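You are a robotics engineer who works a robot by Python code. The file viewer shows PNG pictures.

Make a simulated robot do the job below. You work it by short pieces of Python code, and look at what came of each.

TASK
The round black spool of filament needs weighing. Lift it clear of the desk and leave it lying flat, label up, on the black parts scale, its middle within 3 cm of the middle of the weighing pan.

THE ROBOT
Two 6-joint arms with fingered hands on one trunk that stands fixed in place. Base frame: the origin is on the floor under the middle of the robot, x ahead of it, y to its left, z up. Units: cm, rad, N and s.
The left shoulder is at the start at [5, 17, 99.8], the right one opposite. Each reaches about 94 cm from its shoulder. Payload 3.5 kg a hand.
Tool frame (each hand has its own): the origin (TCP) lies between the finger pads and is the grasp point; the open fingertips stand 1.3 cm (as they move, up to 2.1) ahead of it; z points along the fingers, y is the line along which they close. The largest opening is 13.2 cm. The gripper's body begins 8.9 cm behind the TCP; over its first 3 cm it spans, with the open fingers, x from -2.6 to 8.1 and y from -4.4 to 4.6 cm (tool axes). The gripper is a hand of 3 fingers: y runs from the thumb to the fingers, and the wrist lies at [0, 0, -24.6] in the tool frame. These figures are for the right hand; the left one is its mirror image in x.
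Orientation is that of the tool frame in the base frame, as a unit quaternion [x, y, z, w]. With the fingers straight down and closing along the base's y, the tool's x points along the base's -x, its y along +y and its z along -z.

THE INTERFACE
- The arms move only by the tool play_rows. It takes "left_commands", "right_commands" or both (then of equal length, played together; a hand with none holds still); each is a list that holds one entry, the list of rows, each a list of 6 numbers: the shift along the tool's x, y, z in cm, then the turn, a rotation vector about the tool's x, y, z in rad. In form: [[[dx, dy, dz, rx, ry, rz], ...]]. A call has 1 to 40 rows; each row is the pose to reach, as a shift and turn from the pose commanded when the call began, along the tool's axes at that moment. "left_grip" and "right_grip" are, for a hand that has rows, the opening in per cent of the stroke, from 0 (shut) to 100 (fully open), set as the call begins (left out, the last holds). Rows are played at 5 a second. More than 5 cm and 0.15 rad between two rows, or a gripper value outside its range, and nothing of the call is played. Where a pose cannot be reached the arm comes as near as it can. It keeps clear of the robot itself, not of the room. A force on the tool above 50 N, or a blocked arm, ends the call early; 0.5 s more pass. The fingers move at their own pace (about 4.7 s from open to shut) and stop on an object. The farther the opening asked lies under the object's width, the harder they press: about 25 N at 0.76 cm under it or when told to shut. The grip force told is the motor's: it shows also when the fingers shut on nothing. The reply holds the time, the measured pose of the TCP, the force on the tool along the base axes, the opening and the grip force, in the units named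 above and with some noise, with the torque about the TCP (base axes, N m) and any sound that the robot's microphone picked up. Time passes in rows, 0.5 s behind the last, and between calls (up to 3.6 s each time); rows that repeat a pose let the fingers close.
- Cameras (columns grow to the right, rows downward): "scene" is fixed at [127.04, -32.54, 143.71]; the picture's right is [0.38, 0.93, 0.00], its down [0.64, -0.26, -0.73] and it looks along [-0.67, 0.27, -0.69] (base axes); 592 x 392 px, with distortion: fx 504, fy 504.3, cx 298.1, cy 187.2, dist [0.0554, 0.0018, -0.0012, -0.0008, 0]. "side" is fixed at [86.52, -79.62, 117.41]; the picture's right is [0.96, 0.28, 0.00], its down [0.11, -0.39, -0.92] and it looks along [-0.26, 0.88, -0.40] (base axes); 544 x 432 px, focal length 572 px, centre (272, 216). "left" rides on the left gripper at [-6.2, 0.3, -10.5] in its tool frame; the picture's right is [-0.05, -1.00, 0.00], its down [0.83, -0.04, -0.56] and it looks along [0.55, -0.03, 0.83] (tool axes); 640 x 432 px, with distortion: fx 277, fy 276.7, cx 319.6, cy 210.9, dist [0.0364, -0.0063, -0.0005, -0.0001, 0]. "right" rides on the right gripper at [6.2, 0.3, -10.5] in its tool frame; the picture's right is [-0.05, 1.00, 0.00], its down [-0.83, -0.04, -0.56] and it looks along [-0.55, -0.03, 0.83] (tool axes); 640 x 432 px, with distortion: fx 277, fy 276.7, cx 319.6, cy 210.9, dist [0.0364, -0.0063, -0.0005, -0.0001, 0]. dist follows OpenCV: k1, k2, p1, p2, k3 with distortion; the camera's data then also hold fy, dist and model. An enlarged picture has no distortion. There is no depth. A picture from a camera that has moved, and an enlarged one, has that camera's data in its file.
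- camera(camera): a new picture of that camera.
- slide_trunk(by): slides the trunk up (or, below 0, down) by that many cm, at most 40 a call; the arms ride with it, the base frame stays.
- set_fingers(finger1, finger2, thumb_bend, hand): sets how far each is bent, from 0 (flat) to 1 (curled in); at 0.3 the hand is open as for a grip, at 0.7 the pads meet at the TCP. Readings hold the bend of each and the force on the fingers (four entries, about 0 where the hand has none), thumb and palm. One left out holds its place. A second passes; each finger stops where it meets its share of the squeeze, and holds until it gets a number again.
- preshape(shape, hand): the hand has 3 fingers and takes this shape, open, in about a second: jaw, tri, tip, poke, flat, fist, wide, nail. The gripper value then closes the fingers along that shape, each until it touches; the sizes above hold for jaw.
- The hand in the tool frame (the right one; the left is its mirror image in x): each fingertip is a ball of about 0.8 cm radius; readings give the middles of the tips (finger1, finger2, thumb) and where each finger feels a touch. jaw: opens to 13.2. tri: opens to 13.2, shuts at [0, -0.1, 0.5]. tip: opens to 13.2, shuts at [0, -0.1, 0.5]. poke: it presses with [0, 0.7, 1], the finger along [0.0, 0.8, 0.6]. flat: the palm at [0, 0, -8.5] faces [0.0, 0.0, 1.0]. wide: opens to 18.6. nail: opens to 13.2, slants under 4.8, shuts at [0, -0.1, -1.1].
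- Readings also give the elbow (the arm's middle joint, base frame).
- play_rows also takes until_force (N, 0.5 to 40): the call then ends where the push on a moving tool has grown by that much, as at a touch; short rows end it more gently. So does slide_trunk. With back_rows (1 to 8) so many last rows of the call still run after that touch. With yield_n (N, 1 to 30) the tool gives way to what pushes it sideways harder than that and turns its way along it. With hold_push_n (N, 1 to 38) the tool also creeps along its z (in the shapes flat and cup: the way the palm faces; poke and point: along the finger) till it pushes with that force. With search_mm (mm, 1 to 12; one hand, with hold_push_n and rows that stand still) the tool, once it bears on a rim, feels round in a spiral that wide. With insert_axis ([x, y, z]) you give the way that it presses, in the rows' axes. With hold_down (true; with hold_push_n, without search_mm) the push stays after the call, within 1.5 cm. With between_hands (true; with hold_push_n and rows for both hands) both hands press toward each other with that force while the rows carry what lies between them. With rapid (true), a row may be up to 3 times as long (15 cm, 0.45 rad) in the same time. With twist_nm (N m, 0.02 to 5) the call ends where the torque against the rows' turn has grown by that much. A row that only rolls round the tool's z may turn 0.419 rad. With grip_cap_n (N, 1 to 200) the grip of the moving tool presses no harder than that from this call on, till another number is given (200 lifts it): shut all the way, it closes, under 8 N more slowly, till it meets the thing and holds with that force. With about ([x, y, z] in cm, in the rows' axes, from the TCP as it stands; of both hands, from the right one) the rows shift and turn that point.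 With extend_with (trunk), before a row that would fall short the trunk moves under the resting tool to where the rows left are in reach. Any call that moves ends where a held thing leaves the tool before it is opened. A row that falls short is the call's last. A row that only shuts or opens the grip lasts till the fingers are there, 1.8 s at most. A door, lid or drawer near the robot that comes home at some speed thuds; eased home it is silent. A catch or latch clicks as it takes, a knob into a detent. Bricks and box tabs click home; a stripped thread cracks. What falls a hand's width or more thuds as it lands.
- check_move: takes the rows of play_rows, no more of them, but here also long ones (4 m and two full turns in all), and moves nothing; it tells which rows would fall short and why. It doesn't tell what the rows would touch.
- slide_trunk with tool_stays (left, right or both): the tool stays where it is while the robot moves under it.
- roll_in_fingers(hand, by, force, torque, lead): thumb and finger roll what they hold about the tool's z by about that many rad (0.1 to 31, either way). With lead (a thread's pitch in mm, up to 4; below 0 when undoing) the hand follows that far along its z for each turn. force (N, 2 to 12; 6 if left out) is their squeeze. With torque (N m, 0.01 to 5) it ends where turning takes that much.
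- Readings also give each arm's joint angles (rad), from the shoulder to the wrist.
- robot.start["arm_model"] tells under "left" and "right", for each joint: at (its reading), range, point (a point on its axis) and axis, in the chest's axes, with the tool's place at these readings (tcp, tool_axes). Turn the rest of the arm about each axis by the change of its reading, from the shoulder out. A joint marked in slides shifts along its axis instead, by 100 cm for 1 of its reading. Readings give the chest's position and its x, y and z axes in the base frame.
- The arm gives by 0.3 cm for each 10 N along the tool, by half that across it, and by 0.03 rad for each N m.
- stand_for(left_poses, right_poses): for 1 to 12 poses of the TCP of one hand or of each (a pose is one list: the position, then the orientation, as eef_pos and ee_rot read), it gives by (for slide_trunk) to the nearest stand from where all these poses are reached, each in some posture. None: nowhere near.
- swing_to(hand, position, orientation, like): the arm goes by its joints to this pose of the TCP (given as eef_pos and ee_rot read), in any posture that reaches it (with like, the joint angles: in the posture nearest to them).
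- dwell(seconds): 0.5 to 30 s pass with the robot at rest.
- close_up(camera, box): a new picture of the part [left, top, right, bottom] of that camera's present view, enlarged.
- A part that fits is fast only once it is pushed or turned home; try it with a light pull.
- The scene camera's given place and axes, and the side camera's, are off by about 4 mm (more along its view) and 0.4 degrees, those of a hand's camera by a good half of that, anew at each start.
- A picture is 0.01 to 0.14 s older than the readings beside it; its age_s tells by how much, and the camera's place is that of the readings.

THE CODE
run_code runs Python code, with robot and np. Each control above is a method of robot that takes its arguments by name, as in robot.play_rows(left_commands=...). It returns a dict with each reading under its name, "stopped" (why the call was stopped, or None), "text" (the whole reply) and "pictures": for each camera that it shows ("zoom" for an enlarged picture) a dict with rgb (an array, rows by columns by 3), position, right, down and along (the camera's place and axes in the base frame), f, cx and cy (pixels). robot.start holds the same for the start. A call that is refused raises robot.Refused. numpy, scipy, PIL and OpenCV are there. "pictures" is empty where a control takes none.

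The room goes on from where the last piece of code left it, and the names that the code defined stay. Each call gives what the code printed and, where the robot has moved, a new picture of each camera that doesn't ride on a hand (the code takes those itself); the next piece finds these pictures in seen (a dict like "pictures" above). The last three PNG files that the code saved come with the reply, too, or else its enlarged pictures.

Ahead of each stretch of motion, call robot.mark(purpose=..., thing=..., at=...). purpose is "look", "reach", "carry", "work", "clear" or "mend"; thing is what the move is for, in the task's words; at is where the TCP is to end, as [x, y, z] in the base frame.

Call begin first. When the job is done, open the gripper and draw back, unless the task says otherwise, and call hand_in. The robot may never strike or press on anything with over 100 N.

Request:
begin()

```text
The code runs in /workdir/runs/start0.
time: 0.0
left_eef_pos: [58.23, 24.79, 100.76]
left_ee_rot: [0.001, 1.0, 0.001, 0.003]
left_wrist_force: [0.7, 0.4, -0.4]
left_torque: [0.01, 0.0, 0.01]
left_grip_width: 13.21
left_finger_force: 0.0
left_shape: jaw
left_bend: [0.3, 0.3, 0.3]
left_finger forces: [0.0, 0.0, 0.0, 0.1, 0.1, 0.0]
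left_fingertips: [[-1.2, 7.4, 0.56], [1.23, 7.42, 0.52], [-0.02, -7.49, 0.43]]
left_joint angles: [0.145, 2.018, 0.0, 0.175, 0.0, -2.011, 1.426]
left_elbow: [49.19, 23.51, 121.36]
right_eef_pos: [57.08, -34.95, 97.06]
right_ee_rot: [0.0, 1.0, 0.0, 0.0]
right_wrist_force: [0.5, -0.7, -0.9]
right_torque: [0.02, -0.03, -0.04]
right_grip_width: 13.19
right_finger_force: 0.1
right_shape: jaw
right_bend: [0.3, 0.3, 0.3]
right_finger forces: [0.1, 0.0, 0.0, 0.0, 0.1, 0.0]
right_fingertips: [[1.19, 7.4, 0.53], [-1.22, 7.4, 0.44], [0.01, -7.58, 0.41]]
right_joint angles: [0.332, 1.95, 0.0, 0.173, 0.0, -1.95, -1.902]
right_elbow: [48.16, -31.92, 117.83]
trunk travel left (down, up): [-48.3, 22.7]
chest position: [-0.08, -0.01, 99.77]
chest axes: [[1.0, -0.0002, -0.0002], [0.0002, 1.0, 0.0001], [0.0002, -0.0001, 1.0]]
at 0 s; pictures: scene, side
```

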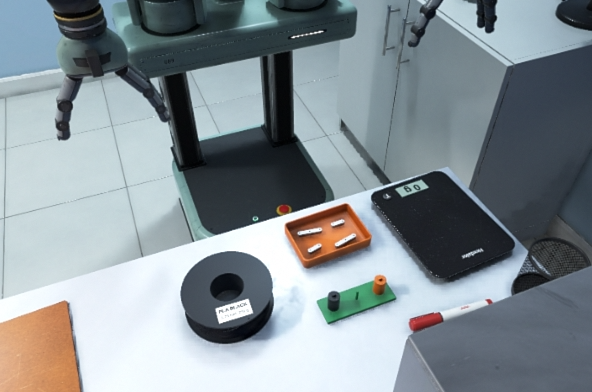

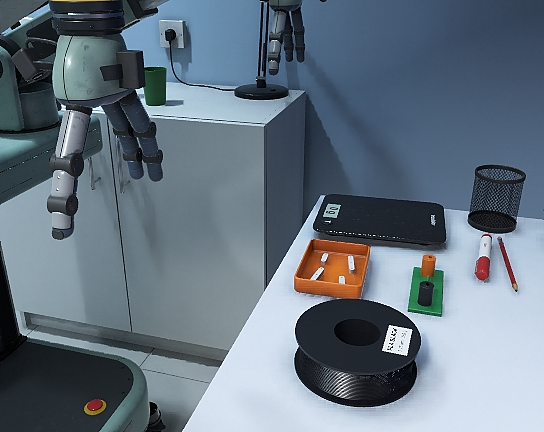

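```python
from PIL import Image
import json
print(robot.start.keys())
P=robot.start['pictures']
for k,v in P.items():
    print(k,{a:b for a,b in v.items() if a!='rgb'})
Z={}
for name,cam,box in [('sp_scene','scene',[165,235,295,355]),('sp_side','side',[280,285,430,420]),('sc_scene','scene',[360,160,530,290])]:
    r=robot.close_up(camera=cam,box=box)
    z=r['pictures']['zoom'];Z[name]=z
    print(name,z['rgb'].shape,{a:b for a,b in z.items() if a!='rgb'})
    Image.fromarray(z['rgb']).save(name+'.png')
print(robot.start['arm_model'])
```

```text
dict_keys(['stopped', 'text', 'time', 'left_eef_pos', 'left_ee_rot', 'left_wrist_force', 'left_torque', 'left_grip_width', 'left_finger_force', 'left_shape', 'left_bend', 'left_finger forces', 'left_fingertips', 'left_joint angles', 'left_elbow', 'right_eef_pos', 'right_ee_rot', 'right_wrist_force', 'right_torque', 'right_grip_width', 'right_finger_force', 'right_shape', 'right_bend', 'right_finger forces', 'right_fingertips', 'right_joint angles', 'right_elbow', 'trunk travel left (down, up)', 'chest position', 'chest axes', 'pictures', 'arm_model'])
scene {'position': array([127.04, -32.54, 143.71]), 'right': array([0.3755, 0.9268, 0.    ]), 'down': array([ 0.6369, -0.258 , -0.7265]), 'along': array([-0.6734,  0.2728, -0.6871]), 'f': 504.0, 'cx': 298.1, 'cy': 187.2, 'fy': 504.3, 'dist': array([ 0.0554,  0.0018, -0.0012, -0.0008,  0.    ]), 'model': 'radial', 'age_s': 0.131}
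right {'position': array([ 50.87, -34.68, 107.42]), 'right': array([5.360e-02, 9.985e-01, 2.000e-04]), 'down': array([ 0.8309, -0.0446,  0.5546]), 'along': array([ 0.5538, -0.0296, -0.8322]), 'f': 277.0, 'cx': 319.6, 'cy': 210.9, 'fy': 276.7, 'dist': array([ 0.0364, -0.0063, -0.0005, -0.0001,  0.    ]), 'model': 'radial', 'age_s': 0.116}
left {'position': array([ 64.44,  24.94, 111.3 ]), 'right': array([ 5.160e-02, -9.987e-01, -3.000e-04]), 'down': array([-0.8337, -0.0431,  0.5506]), 'along': array([-0.5499, -0.0281, -0.8348]), 'f': 277.0, 'cx': 319.6, 'cy': 210.9, 'fy': 276.7, 'dist': array([ 0.0364, -0.0063, -0.0005, -0.0001,  0.    ]), 'model': 'radial', 'age_s': 0.105}
side {'position': array([ 86.52, -79.62, 117.41]), 'right': array([0.9587, 0.2843, 0.    ]), 'down': array([ 0.1145, -0.386 , -0.9154]), 'along': array([-0.2603,  0.8776, -0.4026]), 'f': 572.0, 'cx': 272.0, 'cy': 216.0, 'age_s': 0.12}
sp_scene (393, 592, 3) {'position': array([127.04, -32.54, 143.71]), 'right': array([0.3755, 0.9268, 0.    ]), 'down': array([ 0.6369, -0.258 , -0.7265]), 'along': array([-0.6734,  0.2728, -0.6871]), 'f': 1658.2, 'cx': 518.8, 'cy': -156.8, 'age_s': 0.131}
sp_side (432, 544, 3) {'position': array([ 86.52, -79.62, 117.41]), 'right': array([0.9587, 0.2843, 0.    ]), 'down': array([ 0.1145, -0.386 , -0.9154]), 'along': array([-0.2603,  0.8776, -0.4026]), 'f': 1830.3, 'cx': 6.4, 'cy': -220.8, 'age_s': 0.12}
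sc_scene (393, 592, 3) {'position': array([127.04, -32.54, 143.71]), 'right': array([0.3755, 0.9268, 0.    ]), 'down': array([ 0.6369, -0.258 , -0.7265]), 'along': array([-0.6734,  0.2728, -0.6871]), 'f': 1525.4, 'cx': -144.8, 'cy': 82.1, 'age_s': 0.131}
{'left': {'at': [0.14399, 2.01708, 0.00017, 0.17488, 0.0, -2.0101, 1.42663], 'range': [[-1.8675, 1.8675], [0.66323, 2.40855], [0.0, 0.0], [0.0, 0.27925], [-2.86234, 2.86234], [-2.00713, 2.00713], [-3.00197, 3.00197]], 'point': [[4.98, 17.01, -12.93], [4.98, 17.01, 0.07], [31.76, 20.9, 13.02], [49.16, 23.42, 21.44], [49.16, 23.42, 21.44], [58.08, 24.72, 25.76], [58.13, 24.72, 19.26]], 'axis': [[-0.0002, 0.0001, 1.0], [0.1436, -0.9896, 0.0001], [0.0, 0.0, 0.0], [0.8926, 0.1295, 0.4318], [-0.8926, -0.1295, -0.4318], [0.1436, -0.9896, 0.0001], [-0.0072, -0.0009, 1.0]], 'slides': [False, False, False, True, False, False, False], 'tcp': [58.26, 24.74, 1.13], 'tool_axes': [[-1.0, 0.0002, -0.0072], [0.0002, 1.0, 0.0009], [0.0072, 0.0009, -1.0]]}, 'right': {'at': [0.33214, 1.94971, 0.0, 0.17279, 0.0, -1.94971, -1.90276], 'range': [[-1.8675, 1.8675], [0.66323, 2.40855], [0.0, 0.0], [0.0, 0.27925], [-2.86234, 2.86234], [-2.00713, 2.00713], [-3.00197, 3.00197]], 'point': [[4.98, -16.99, -12.93], [4.98, -16.99, 0.07], [31.33, -26.08, 11.18], [48.25, -31.91, 18.31], [48.25, -31.91, 18.31], [57.04, -34.94, 22.01], [57.04, -34.95, 15.51]], 'axis': [[0.0002, -0.0001, -1.0], [-0.3261, -0.9453, 0.0001], [0.0, 0.0, 0.0], [0.8782, -0.3029, 0.3701], [0.8782, -0.3029, 0.3701], [-0.3261, -0.9453, 0.0001], [0.0001, -0.0001, -1.0]], 'slides': [False, False, False, True, False, False, False], 'tcp': [57.04, -34.95, -2.62], 'tool_axes': [[-1.0, 0.0002, -0.0001], [0.0002, 1.0, -0.0001], [0.0001, -0.0001, -1.0]]}}
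at 0 s; pictures: sp_scene.png, sp_side.png, sc_scene.png
```

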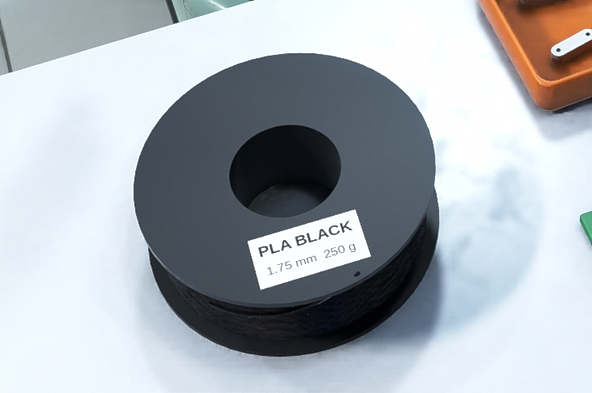

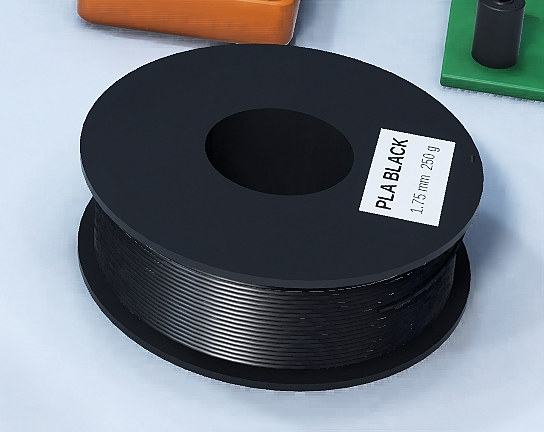

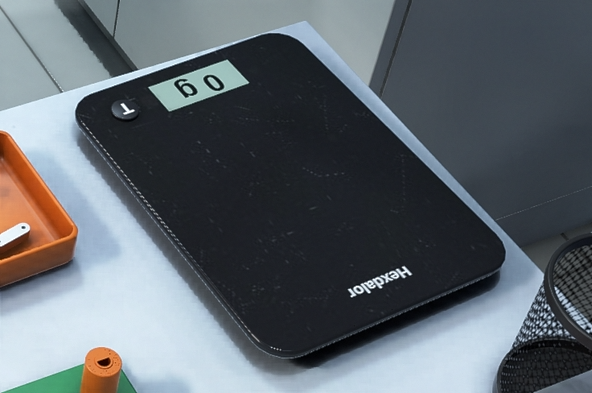

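```python
for name,cam,box in [('sc_side','side',[300,170,460,270])]:
    r=robot.close_up(camera=cam,box=box)
    z=r['pictures']['zoom'];Z[name]=z
    print(name,z['rgb'].shape,{a:b for a,b in z.items() if a!='rgb'})
    Image.fromarray(z['rgb']).resize((1088,864),Image.LANCZOS).save(name+'.png')
for c in ['right','left']:
    z=robot.camera(camera=c)['pictures'][c];Z[c+'0']=z
    Image.fromarray(z['rgb']).save(c+'0.png')
```

```text
sc_side (432, 544, 3) {'position': array([ 86.52, -79.62, 117.41]), 'right': array([0.9587, 0.2843, 0.    ]), 'down': array([ 0.1145, -0.386 , -0.9154]), 'along': array([-0.2603,  0.8776, -0.4026]), 'f': 1944.7, 'cx': -95.2, 'cy': 202.4, 'age_s': 0.12}
at 0 s; pictures: sc_side.png, right0.png, left0.png
```

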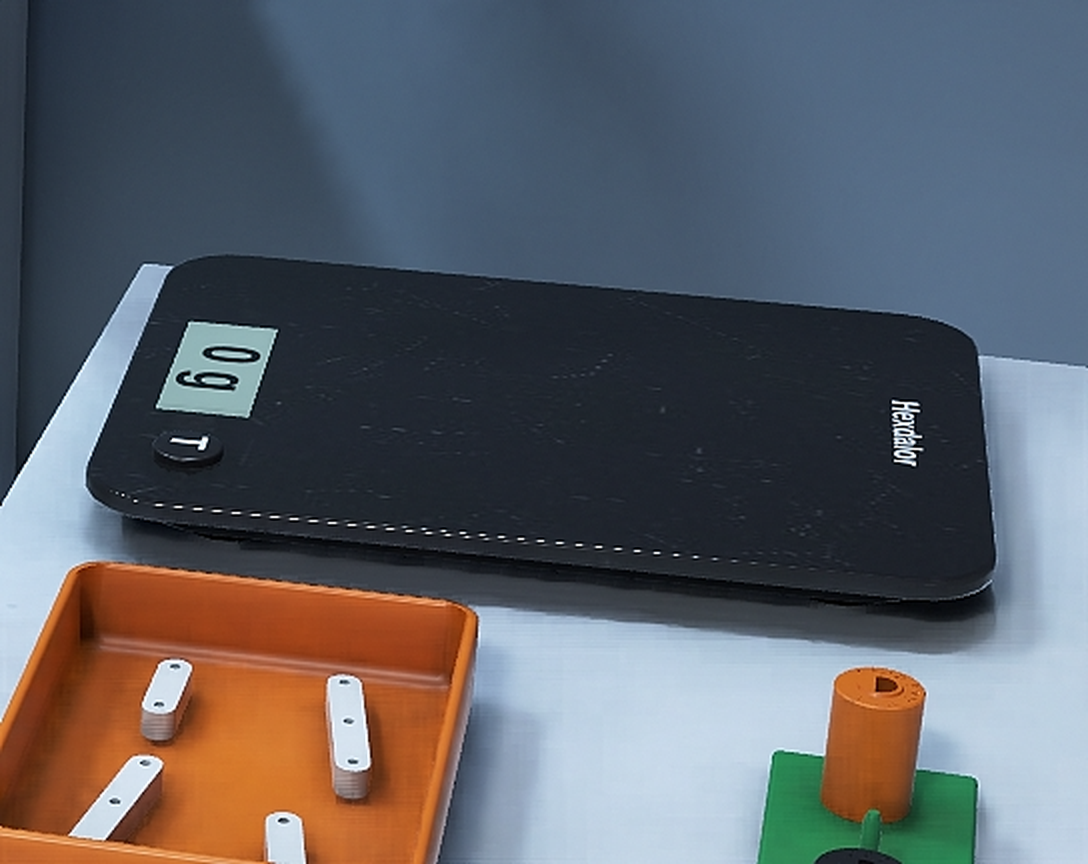

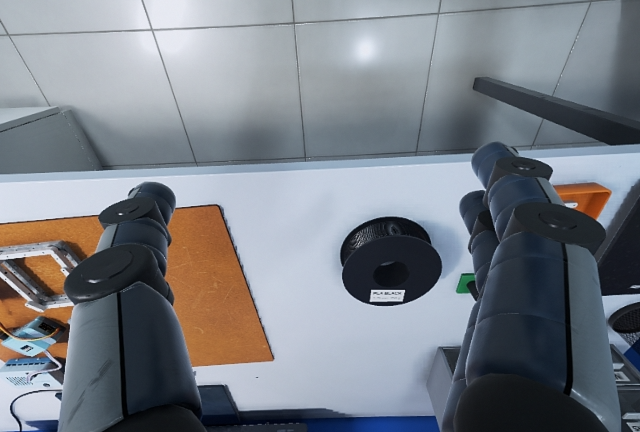

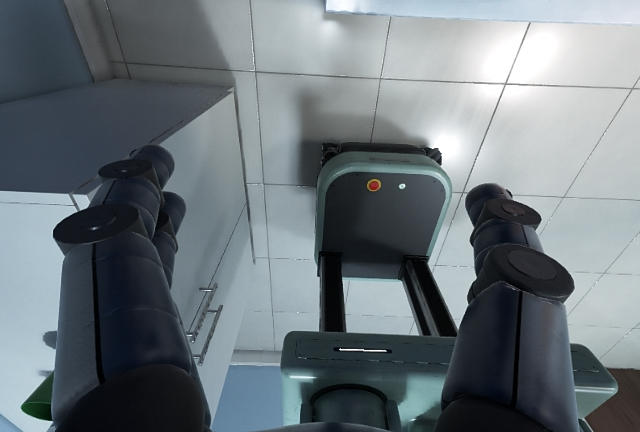

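```python
import cv2
from scipy.spatial.transform import Rotation as Rot
from scipy.optimize import least_squares
def ray(p,u,v):
    f=p['f'];fy=p.get('fy',f)
    if 'dist' in p:
        K=np.array([[f,0,p['cx']],[0,fy,p['cy']],[0,0,1]])
        x,y=cv2.undistortPoints(np.array([[[u,v]]],float),K,np.array(p['dist'])).ravel()
    else: x,y=(u-p['cx'])/f,(v-p['cy'])/fy
    d=np.array(p['along'])+x*np.array(p['right'])+y*np.array(p['down'])
    return np.array(p['position']),d/np.linalg.norm(d)
def tri(*obs):
    A=np.zeros((3,3));b=np.zeros(3);R=[]
    for p,u,v in obs:
        o,d=ray(p,u,v);M=np.eye(3)-np.outer(d,d);A+=M;b+=M@o;R.append((o,M))
    X=np.linalg.solve(A,b)
    return X.round(2),[round(float(np.linalg.norm(M@(X-o))),2) for o,M in R]
def onz(p,u,v,z):
    o,d=ray(p,u,v);return o+d*(z-o[2])/d[2]
def proj(p,X):
    X=np.atleast_2d(X)-p['position']
    x=X@p['right']/(X@p['along']);y=X@p['down']/(X@p['along'])
    if 'dist' in p:
        k1,k2,p1,p2,k3=p['dist'];r2=x*x+y*y;s=1+k1*r2+k2*r2*r2
        x,y=x*s+2*p1*x*y+p2*(r2+2*x*x),y*s+p1*(r2+2*y*y)+2*p2*x*y
    return np.c_[p['cx']+p['f']*x,p['cy']+p.get('fy',p['f'])*y]
a,b=Z['sp_scene'],Z['sp_side']
print('label')
for s,t in [((248,240),(359,211)),((356,209),(381,128)),((371,256),(455,141)),((261,289),(445,227))]:
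    print(tri((a,*s),(b,*t)))
print('hole',tri((a,285.5,171),(b,279.5,151)))
a,b=Z['sc_scene'],Z['sc_side']
print('disp')
for s,t in [((148,87),(156,409)),((228,59),(188,321)),((249,83),(279,329)),((169,111),(250,418)),((125,108),(188,443)),((103,358),(880,686))]:
    print(tri((a,*s),(b,t[0]/2,t[1]/2)))
r=robot.close_up(camera='right',box=[325,205,455,315]);z=r['pictures']['zoom'];Z['sp_r']=z
Image.fromarray(z['rgb']).save('sp_r.png')
for n in ['sp_scene','sp_side']:
    im=Z[n]['rgb'].astype(float)/255
    Image.fromarray((im**0.55*255).astype(np.uint8)).resize((im.shape[1]*2,im.shape[0]*2),Image.LANCZOS).save(n+'_b.png')
```

```text
label
(array([ 83.57, -28.07,  79.49]), [0.03, 0.03])
(array([ 83.79, -23.05,  79.5 ]), [0.06, 0.06])
(array([ 86.41, -23.19,  79.54]), [0.08, 0.08])
(array([ 86.35, -28.24,  79.61]), [0.02, 0.02])
hole (array([ 80.52, -25.44,  79.46]), [0.08, 0.08])
disp
(array([68.95, 11.07, 76.86]), [0.01, 0.01])
(array([68.55, 17.24, 76.82]), [0.0, 0.0])
(array([71.06, 17.21, 76.89]), [0.0, 0.0])
(array([71.38, 11.17, 76.88]), [0.02, 0.02])
(array([70.28,  8.62, 77.12]), [0.0, 0.0])
(array([87.47, -2.55, 78.51]), [0.04, 0.04])
at 0 s; pictures: sp_r.png, sp_scene_b.png, sp_side_b.png
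```

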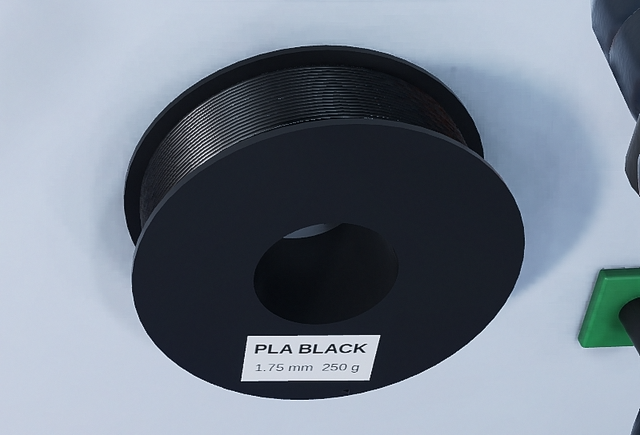

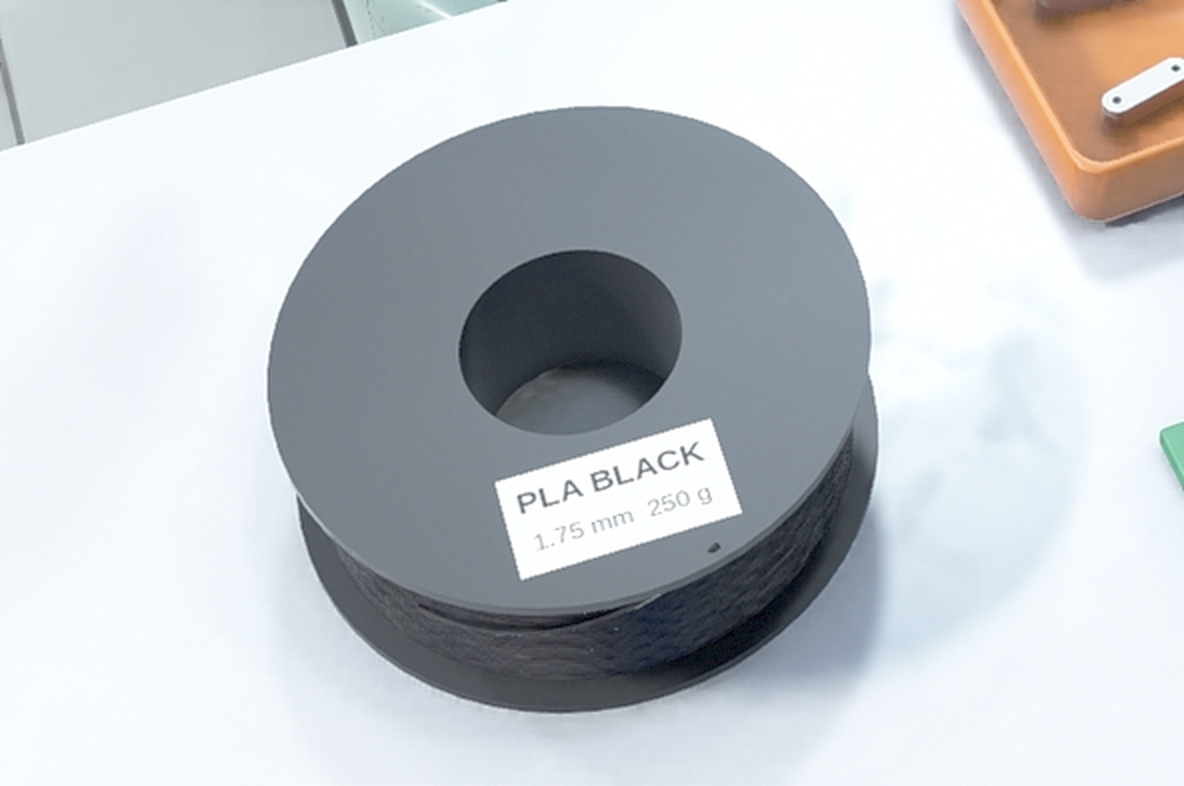

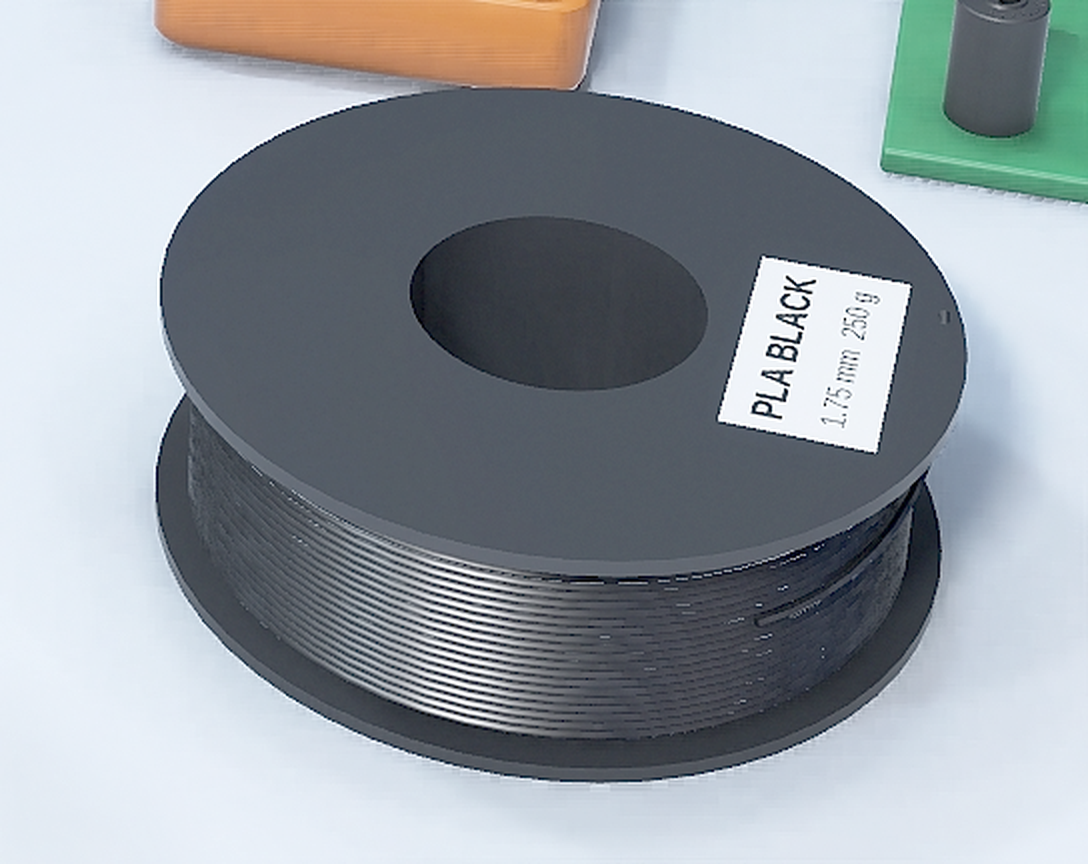

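```python
def fitc(p,pts,z,s=1):
    Q=np.array([onz(p,u/s,v/s,z)[:2] for u,v in pts])
    r=least_squares(lambda c:np.hypot(*(Q-c[:2]).T)-c[2],[*Q.mean(0),5]);return r.x.round(2),np.abs(r.fun).max().round(2)
a,b,c=Z['sp_scene'],Z['sp_side'],Z['sp_r']
zt=79.52
print('top',fitc(a,[(268,380),(600,106),(871,320),(540,607),(350,210),(800,180)],zt,2))
print('top',fitc(b,[(161,290),(520,88),(967,350),(620,562),(300,470),(880,490)],zt,2))
print('hole',fitc(a,[(459,352),(580,250),(682,332),(560,435)],zt,2))
print('hole',fitc(b,[(410,290),(545,216),(708,315),(575,390)],zt,2))
print('top r',fitc(c,[(133,285),(345,123),(524,240),(315,399)],zt))
print('hole r',fitc(c,[(254,280),(330,223),(398,265),(320,324)],zt))
for zb in [74.5,75,75.5]:
    print(zb,fitc(a,[(299,520),(560,712),(878,430),(380,650),(780,620)],zb,2),fitc(b,[(157,500),(620,782),(941,570),(300,688),(850,715)],zb,2))
for s,t,w in [((248,240),(359,211),(247,336)),((356,209),(381,128),(380,335)),((371,256),(455,141),(370,380)),((261,289),(445,227),(241,381))]:
    print(tri((a,*s),(b,*t),(c,*w)))
a,b=Z['sc_scene'],Z['sc_side']
print('scale edges')
for u,v in [(85,97),(260,35),(300,40),(500,235),(495,268),(305,352),(260,343),(78,118),(380,282)]:
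    print(onz(a,u,v,76.87).round(2))
for u,v in [(92,460),(170,272),(240,255),(920,314),(978,355),(995,555),(900,582),(140,503)]:
    print(onz(b,u/2,v/2,76.87).round(2))
s0=P['scene'];s1=P['side']
print('cup',tri((s0,559,257),(s1,499,173)))
print('box corner',tri((s0,410,336),(Z['right0'],438,348)))
print('desk corner',tri((a,305,21),(b,143/2,264/2)))
print('green',tri((s0,328,323),(s1,442,315)),tri((s0,317,301),(s1,409,309)))
r=robot.close_up(camera='scene',box=[380,220,592,392]);z=r['pictures']['zoom'];Z['box']=z
Image.fromarray(z['rgb']).save('box.png')
r=robot.close_up(camera='right',box=[400,260,640,432]);z=r['pictures']['zoom'];Z['boxr']=z
Image.fromarray(z['rgb']).save('boxr.png')
```

```text
top (array([ 80.64, -25.45,   6.96]), np.float64(0.07))
top (array([ 80.48, -25.36,   6.97]), np.float64(0.12))
hole (array([ 80.6 , -25.47,   2.59]), np.float64(0.01))
hole (array([ 80.45, -25.38,   2.6 ]), np.float64(0.0))
top r (array([ 80.84, -26.09,   6.96]), np.float64(0.03))
hole r (array([ 80.87, -26.09,   2.57]), np.float64(0.01))
74.5 (array([ 80.09, -25.41,   7.05]), np.float64(0.13)) (array([ 80.43, -24.61,   7.08]), np.float64(0.15))
75 (array([ 80.43, -25.46,   7.  ]), np.float64(0.13)) (array([ 80.5 , -25.25,   7.  ]), np.float64(0.15))
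75.5 (array([ 80.77, -25.51,   6.95]), np.float64(0.12)) (array([ 80.57, -25.89,   6.92]), np.float64(0.15))
(array([ 83.68, -28.44,  79.73]), [0.35, 0.13, 0.36])
(array([ 83.93, -23.45,  79.73]), [0.35, 0.18, 0.39])
(array([ 86.51, -23.56,  79.74]), [0.32, 0.19, 0.37])
(array([ 86.39, -28.54,  79.73]), [0.31, 0.07, 0.36])
scale edges
[68.25  6.93 76.87]
[67.36 20.43 76.87]
[68.77 22.59 76.87]
[87.39 23.64 76.87]
[89.27 21.76 76.87]
[90.16  8.47 76.87]
[88.75  6.56 76.87]
[69.75  5.63 76.87]
[87.67 15.12 76.87]
[68.08  7.47 76.87]
[67.37 20.5  76.87]
[69.01 22.34 76.87]
[87.66 23.29 76.87]
[89.24 20.77 76.87]
[89.88  8.26 76.87]
[87.77  6.12 76.87]
[69.76  5.32 76.87]
cup (array([97.45, 20.83, 84.58]), [0.08, 0.08])
box corner (array([100.6 , -10.77,  81.22]), [5.61, 5.61])
desk corner (array([65.59, 25.59, 74.97]), [0.0, 0.0])
green (array([ 89.85, -12.53,  75.37]), [0.01, 0.01]) (array([ 85.63, -12.52,  75.48]), [0.03, 0.03])
at 0 s; pictures: box.png, boxr.png
```

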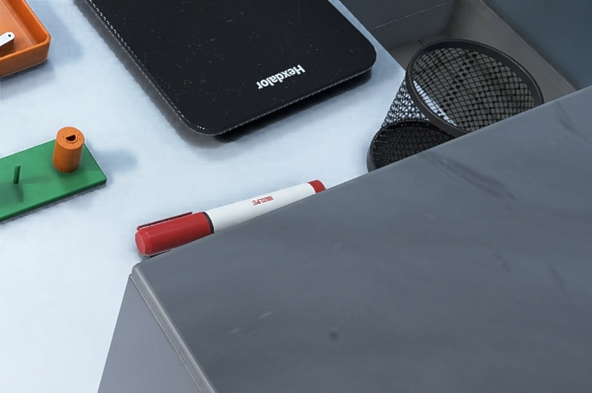

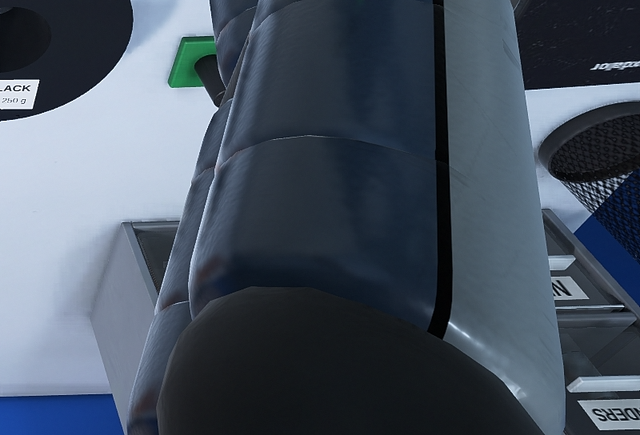

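```python
print('cabinet foot',onz(Z['right0'],438,348,75))
r=robot.close_up(camera='side',box=[10,70,220,250]);z=r['pictures']['zoom'];Z['h_side']=z
Image.fromarray(z['rgb']).resize((1088,864),Image.LANCZOS).save('h_side.png')
r=robot.close_up(camera='scene',box=[20,20,210,150]);z=r['pictures']['zoom'];Z['h_scene']=z
Image.fromarray(z['rgb']).resize((1184,786),Image.LANCZOS).save('h_scene.png')
R0=Rot.from_quat([0,1,0,0])
def ori(az,tilt,spin=0):
    # fingers lean outward along azimuth az by tilt; spin about tool z
    return Rot.from_euler('z',az,degrees=True)*Rot.from_euler('y',-tilt,degrees=True)*R0*Rot.from_euler('z',spin,degrees=True)
for t in [0,15,20,25,30,35,40]:
    p1=[80.6,-25.6,78.5,*ori(-6.5,t).as_quat()];p2=[79.8,14.5,80.5,*ori(22.8,t).as_quat()]
    print(t,ori(0,t).as_matrix()[:,2].round(2),robot.stand_for(right_poses=[p1])['text'],'|',robot.stand_for(right_poses=[p1,p2])['text'])
```

```text
cabinet foot [107.67794164 -13.30831118  75.        ]
0 [ 0.  0. -1.] by: None | by: None
15 [ 0.26  0.   -0.97] by: None | by: None
20 [ 0.34  0.   -0.94] by: None | by: None
25 [ 0.42  0.   -0.91] by: 0.0 | by: None
30 [ 0.5   0.   -0.87] by: 0.0 | by: None
35 [ 0.57  0.   -0.82] by: 0.0 | by: None
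40 [ 0.64  0.   -0.77] by: 0.0 | by: 0.0
at 0 s; pictures: scene, side, h_side.png, h_scene.png
```

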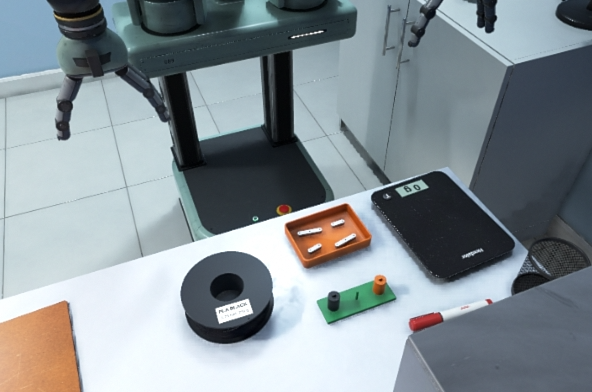

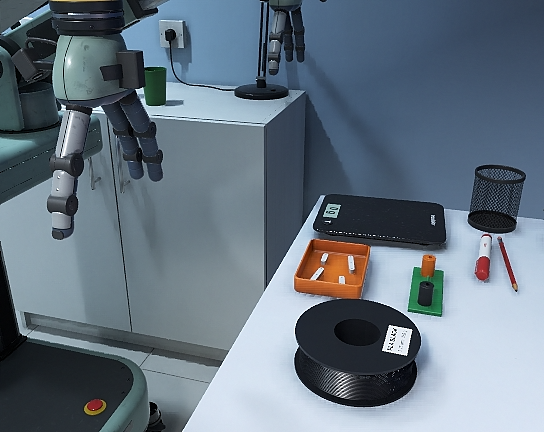

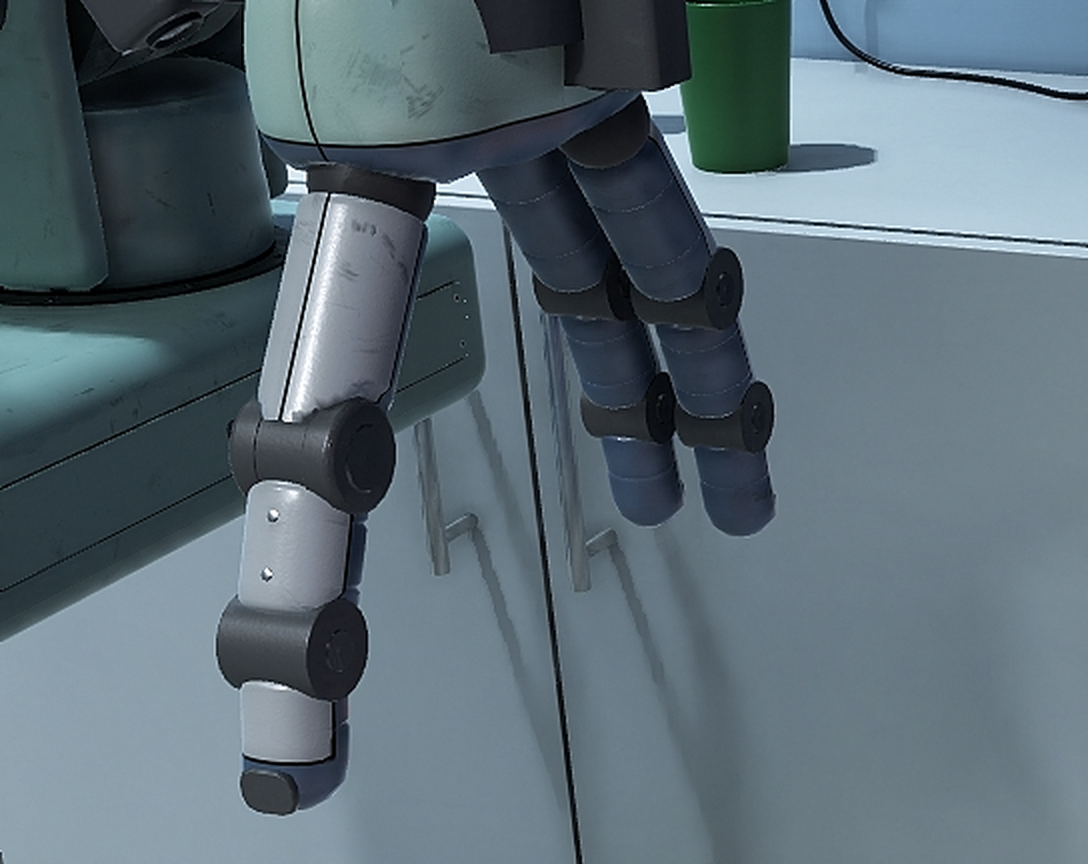

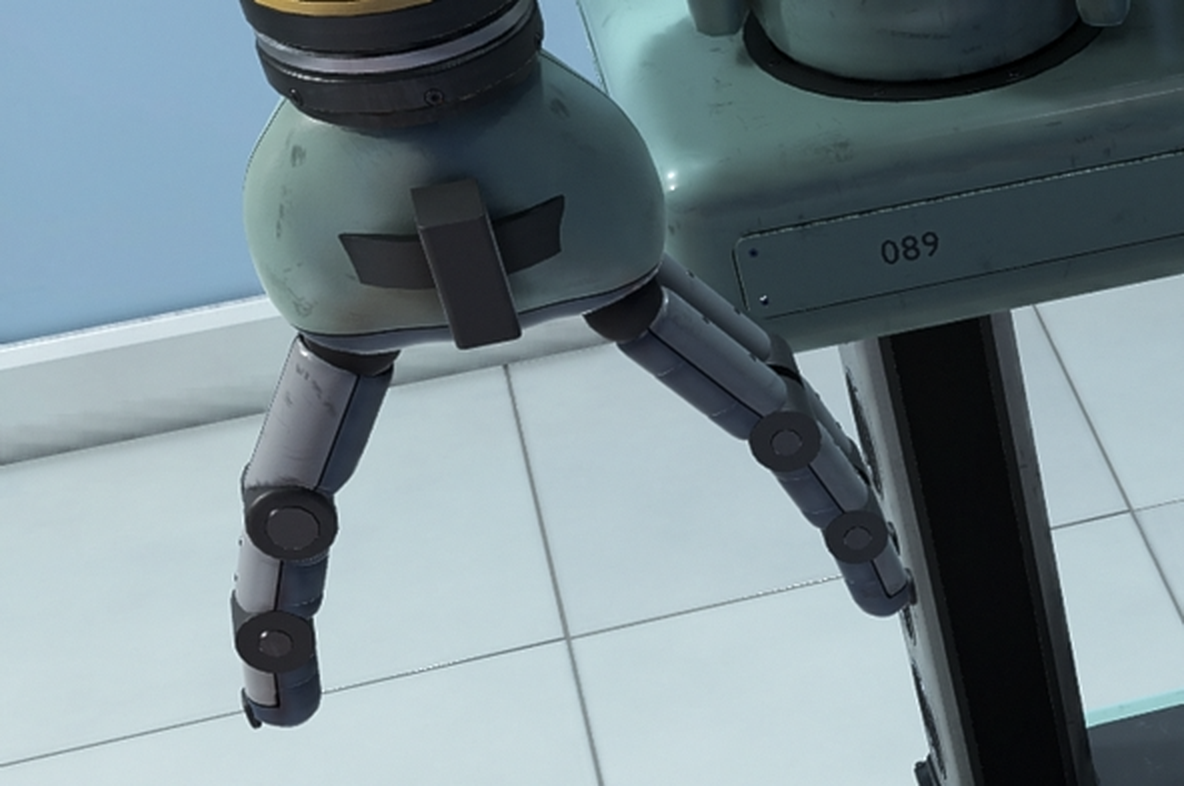

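```python
def onx(p,u,v,x):
    o,d=ray(p,u,v);return o+d*(x-o[0])/d[0]
tcp=np.array([57.05,-34.95,97.1])
h=Z['h_scene'];g=Z['h_side']
for n,(u,v),dx in [('th base',(345,345),0),('th j2',(293,528),1.2),('th j3',(276,642),1.1),('th tip',(283,692),0),('f base',(622,305),1.2),('f j2',(786,441),2.3),('f j3',(857,538),2.2),('f tip',(880,586),1.2)]:
    print(n,R0.inv().apply(onx(h,u/2,v/2,tcp[0]+dx)-tcp).round(2))
for n,s,t in [('th j2',(293,528),(366,455)),('th j3',(276,642),(338,650)),('f j2',(786,441),(727,288)),('f j3',(857,538),(759,415)),('th tip',(283,692),(296,760)),('f tip',(880,586),(738,498))]:
    X,e=tri((h,s[0]/2,s[1]/2),(g,t[0]/2,t[1]/2));print(n,R0.inv().apply(X-tcp).round(2),e)
sh=np.array([4.9,-17.0])
for name,off in [('centre',(0,0)),('near wall',(-4.8,0))]:
  for t in [15,18,20,22,25,28,30,33,36,40]:
    out=[]
    for C,z in [((80.6,-25.6),78),((79.8,14.5),80),((79.8,14.5),86)]:
        d=np.array(C)-sh;az=np.degrees(np.arctan2(d[1],d[0]));u=d/np.linalg.norm(d)
        p=np.r_[np.array(C)+off[0]*u,z];R=ori(az,t)
        w=p-24.6*R.as_matrix()[:,2]
        out.append((robot.stand_for(right_poses=[[*p,*R.as_quat()]])['by'],round(float(np.linalg.norm(w-np.r_[sh,99.8])),1)))
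    print(name,t,out)
```

```text
th base [ 0.   -3.16 -8.55]
th j2 [-1.2  -5.52 -4.78]
th j3 [-1.1  -6.82 -1.72]
th tip [ 0.   -7.24  0.47]
f base [-1.2   3.11 -8.88]
f j2 [-2.3   6.   -5.07]
f j3 [-2.2   7.16 -1.84]
f tip [-1.2   7.53  0.41]
th j2 [-0.96 -5.54 -4.81] [0.14, 0.14]
th j3 [-0.76 -6.85 -1.64] [0.12, 0.12]
f j2 [-1.94  6.01 -4.93] [0.07, 0.07]
f j3 [-1.84  7.18 -1.74] [0.11, 0.11]
th tip [ 0.16 -7.25  0.43] [0.12, 0.12]
f tip [-0.96  7.55  0.42] [0.12, 0.12]
centre 15 [(None, 69.8), (None, 75.0), (None, 75.5)]
centre 18 [(None, 68.6), (None, 73.7), (None, 74.3)]
centre 20 [(None, 67.8), (None, 72.9), (None, 73.4)]
centre 22 [(None, 67.0), (None, 72.1), (None, 72.6)]
centre 25 [(0.0, 65.8), (None, 70.9), (None, 71.4)]
centre 28 [(0.0, 64.6), (None, 69.7), (None, 70.2)]
centre 30 [(0.0, 63.9), (None, 69.0), (None, 69.4)]
centre 33 [(0.0, 62.8), (None, 67.9), (None, 68.2)]
centre 36 [(0.0, 61.8), (None, 66.8), (None, 67.1)]
centre 40 [(0.0, 60.4), (0.0, 65.4), (0.0, 65.6)]
near wall 15 [(0.0, 65.0), (None, 70.2), (None, 70.8)]
near wall 18 [(0.0, 63.8), (None, 68.9), (None, 69.5)]
near wall 20 [(0.0, 63.0), (None, 68.1), (None, 68.7)]
near wall 22 [(0.0, 62.2), (None, 67.3), (None, 67.8)]
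near wall 25 [(0.0, 61.0), (0.0, 66.1), (10.0, 66.6)]
near wall 28 [(0.0, 59.8), (0.0, 64.9), (0.0, 65.4)]
near wall 30 [(0.0, 59.1), (0.0, 64.2), (0.0, 64.6)]
near wall 33 [(0.0, 58.0), (0.0, 63.1), (0.0, 63.4)]
near wall 36 [(0.0, 57.0), (0.0, 62.0), (0.0, 62.3)]
near wall 40 [(0.0, 55.7), (0.0, 60.6), (0.0, 60.9)]
at 0 s; pictures: scene, side
```

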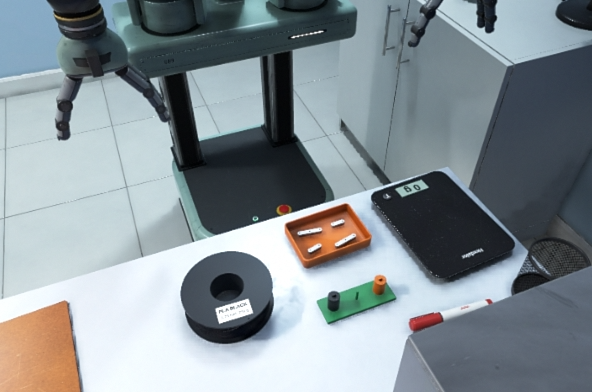

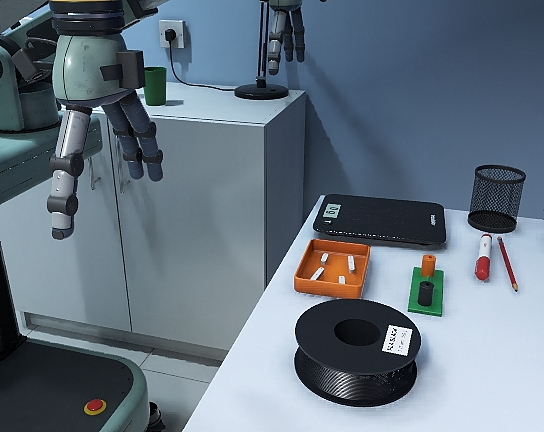

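```python
def gori(yaw,al,th):
    return Rot.from_euler('z',yaw,degrees=True)*R0*Rot.from_euler('x',al,degrees=True)*Rot.from_euler('y',-th,degrees=True)
def gpos(C,ztop,yaw,al,th,depth=1.9,fwd=0.2,rad=4.45):
    R=gori(yaw,al,th);a=np.radians(yaw)
    er=np.array([-np.sin(a),np.cos(a),0]);ef=np.array([np.cos(a),np.sin(a),0])
    mid=np.r_[C,ztop-depth]+rad*er+fwd*ef
    return mid-R.apply([0,0,1.1]),R
def rel(p0,Ra,p,Rb):
    return [*Ra.inv().apply(np.array(p)-p0),*(Ra.inv()*Rb).as_rotvec()]
cp=np.array([57.04,-34.95,97.1]);cR=R0
for al,th,yaw in [(10,18,68),(10,22,62),(10,25,59),(10,28,57),(10,30,56),(12,25,62),(12,27,60),(12,29,58),(14,25,65)]:
    g,R=gpos((80.7,-25.8),79.6,yaw,al,th);q,_=gpos((79.6,14.2),81.45,yaw,al,th)
    rows=[rel(cp,cR,p,R) for p in [g+[0,0,8],g,g+[0,0,7],q+[0,0,5],q]]
    r=robot.check_move(right_commands=[[list(map(float,x)) for x in rows]])
    w=q+[0,0,5]-24.6*R.as_matrix()[:,2]
    print(al,th,yaw,w.round(1),round(np.linalg.norm(w-np.r_[sh,99.8]),1),r['text'])
```

```text
10 18 68 [ 68.6  10.3 108.6] 69.9 every row is in reach
right fingertips at the last pose, as now bent (base frame): [[68.3, 17.6, 78.5], [69.0, 19.7, 79.2], [82.2, 13.1, 81.5]]
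10 22 62 [ 67.6   9.9 108. ] 68.7 every row is in reach
right fingertips at the last pose, as now bent (base frame): [[68.7, 18.7, 78.4], [69.6, 20.7, 79.3], [82.1, 12.8, 81.5]]
10 25 59 [ 66.8   9.4 107.5] 67.8 every row is in reach
right fingertips at the last pose, as now bent (base frame): [[69.0, 19.3, 78.3], [69.9, 21.2, 79.3], [82.0, 12.6, 81.5]]
10 28 57 [ 66.1   8.8 106.9] 66.8 every row is in reach
right fingertips at the last pose, as now bent (base frame): [[69.2, 19.6, 78.3], [70.2, 21.5, 79.4], [81.9, 12.5, 81.5]]
10 30 56 [ 65.6   8.4 106.5] 66.2 every row is in reach
right fingertips at the last pose, as now bent (base frame): [[69.3, 19.8, 78.2], [70.3, 21.6, 79.4], [81.9, 12.5, 81.5]]
12 25 62 [ 66.4   9.1 107.3] 67.2 every row is in reach
right fingertips at the last pose, as now bent (base frame): [[68.8, 18.7, 78.1], [69.6, 20.7, 79.1], [82.0, 12.8, 81.8]]
12 27 60 [ 65.9   8.9 106.9] 66.6 every row is in reach
right fingertips at the last pose, as now bent (base frame): [[68.9, 19.0, 78.0], [69.8, 21.0, 79.1], [82.0, 12.7, 81.7]]
12 29 58 [ 65.4   8.6 106.5] 66.0 every row is in reach
right fingertips at the last pose, as now bent (base frame): [[69.1, 19.4, 78.0], [70.0, 21.3, 79.1], [81.9, 12.6, 81.7]]
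14 25 65 [ 66.    8.8 107.2] 66.7 right hand would fall short: row 2 (row 2: joint 6 at its end (1 is at the shoulder); short by 1.1 cm and 0.017 rad; another posture of the arm reaches the last pose; with extend_with the robot looks for a place from which the rows are in reach)
right fingertips at the last pose, as now bent (base frame): [[68.6, 18.1, 77.8], [69.3, 20.1, 78.8], [82.0, 13.0, 82.0]]
at 0 s; pictures: scene, side
```

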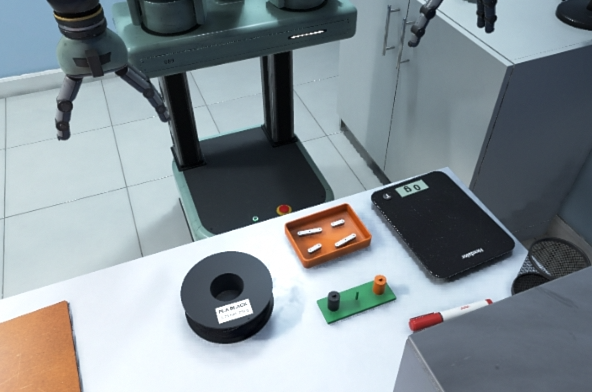

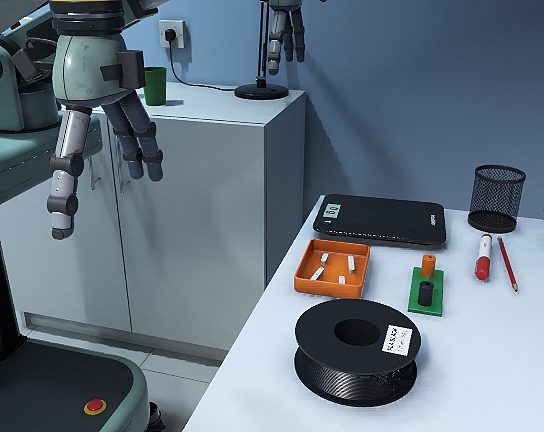

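```python
AL,TH,Y1,Y2=10,23,33,60
C=np.array([80.7,-25.8]);ZT=79.6
g,Rg=gpos(C,ZT,Y1,AL,TH);q,Rq=gpos((79.6,14.2),81.45,Y2,AL,TH)
up=np.array([0,0,1.])-Rg.as_matrix()[:,2];up/=up[2]
pre=g+7*up
def smooth(n):
    t=np.arange(1,n+1)/n;return t*t*(3-2*t)
def line(p,R,n):
    rv=(cR.inv()*R).as_rotvec()
    return [(cp+s*(p-cp),cR*Rot.from_rotvec(s*rv)) for s in smooth(n)]
def torows(poses): return [[list(map(float,rel(cp,cR,p,R))) for p,R in poses]]
def show(r):
    print('stopped:',r['stopped']);print('\n'.join(l for l in r['text'].splitlines() if not l.startswith('left_')))
def play(poses,**k):
    global cp,cR
    r=robot.play_rows(right_commands=torows(poses),**k)
    if r['stopped']: cp,cR=np.array(r['right_eef_pos']),Rot.from_quat(r['right_ee_rot'])
    else: cp,cR=poses[-1]
    show(r);return r
t=robot.check_move(right_commands=torows([(pre,Rg),(g,Rg),(g+[0,0,8],Rg),(q+[0,0,6],Rq),(q,Rq)]))['text'];print(t)
if t.startswith('every row'):
    robot.mark(purpose='reach',thing='spool of filament',at=[float(x) for x in g])
    r=play(line(pre,Rg,13),right_grip=53)
    print(pre,Rg.as_quat())
    z=robot.camera(camera='right')['pictures']['right'];Z['r1']=z
    Image.fromarray(((z['rgb']/255.)**0.6*255).astype(np.uint8)).resize((1280,864),Image.LANCZOS).save('r1.png')
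```

```text
every row is in reach
right fingertips at the last pose, as now bent (base frame): [[68.9, 19.1, 78.4], [69.8, 21.1, 79.3], [82.0, 12.7, 81.5]]
stopped: None
time: 4.0
right_eef_pos: [76.34, -22.32, 85.59]
right_ee_rot: [-0.292, 0.932, -0.025, 0.213]
right_wrist_force: [0.1, -0.5, -0.2]
right_torque: [0.01, 0.01, 0.01]
right_grip_width: 7.02
right_finger_force: 0.2
right_shape: jaw
right_bend: [0.49, 0.49, 0.49]
right_finger forces: [0.0, 0.0, 0.0, 0.0, 0.0, 0.0]
right_fingertips: [[1.16, 4.2, 0.5], [-1.22, 4.2, 0.45], [0.02, -4.41, 0.49]]
right_joint angles: [0.117, 1.703, 0.0, 0.202, 0.129, -1.292, -2.304]
right_elbow: [56.45, -23.23, 106.9]
right joints allow a turn about the tool's z of: [5.236, -0.698]
trunk travel left (down, up): [-48.3, 22.7]
chest position: [-0.07, -0.0, 99.77]
chest axes: [[1.0, 0.0, -0.0003], [0.0, 1.0, 0.0], [0.0003, 0.0, 1.0]]
[ 76.46505554 -22.33475714  85.69717235] [-0.29391509  0.93106073 -0.02548094  0.21468713]
at 4 s; pictures: scene, side, r1.png
```

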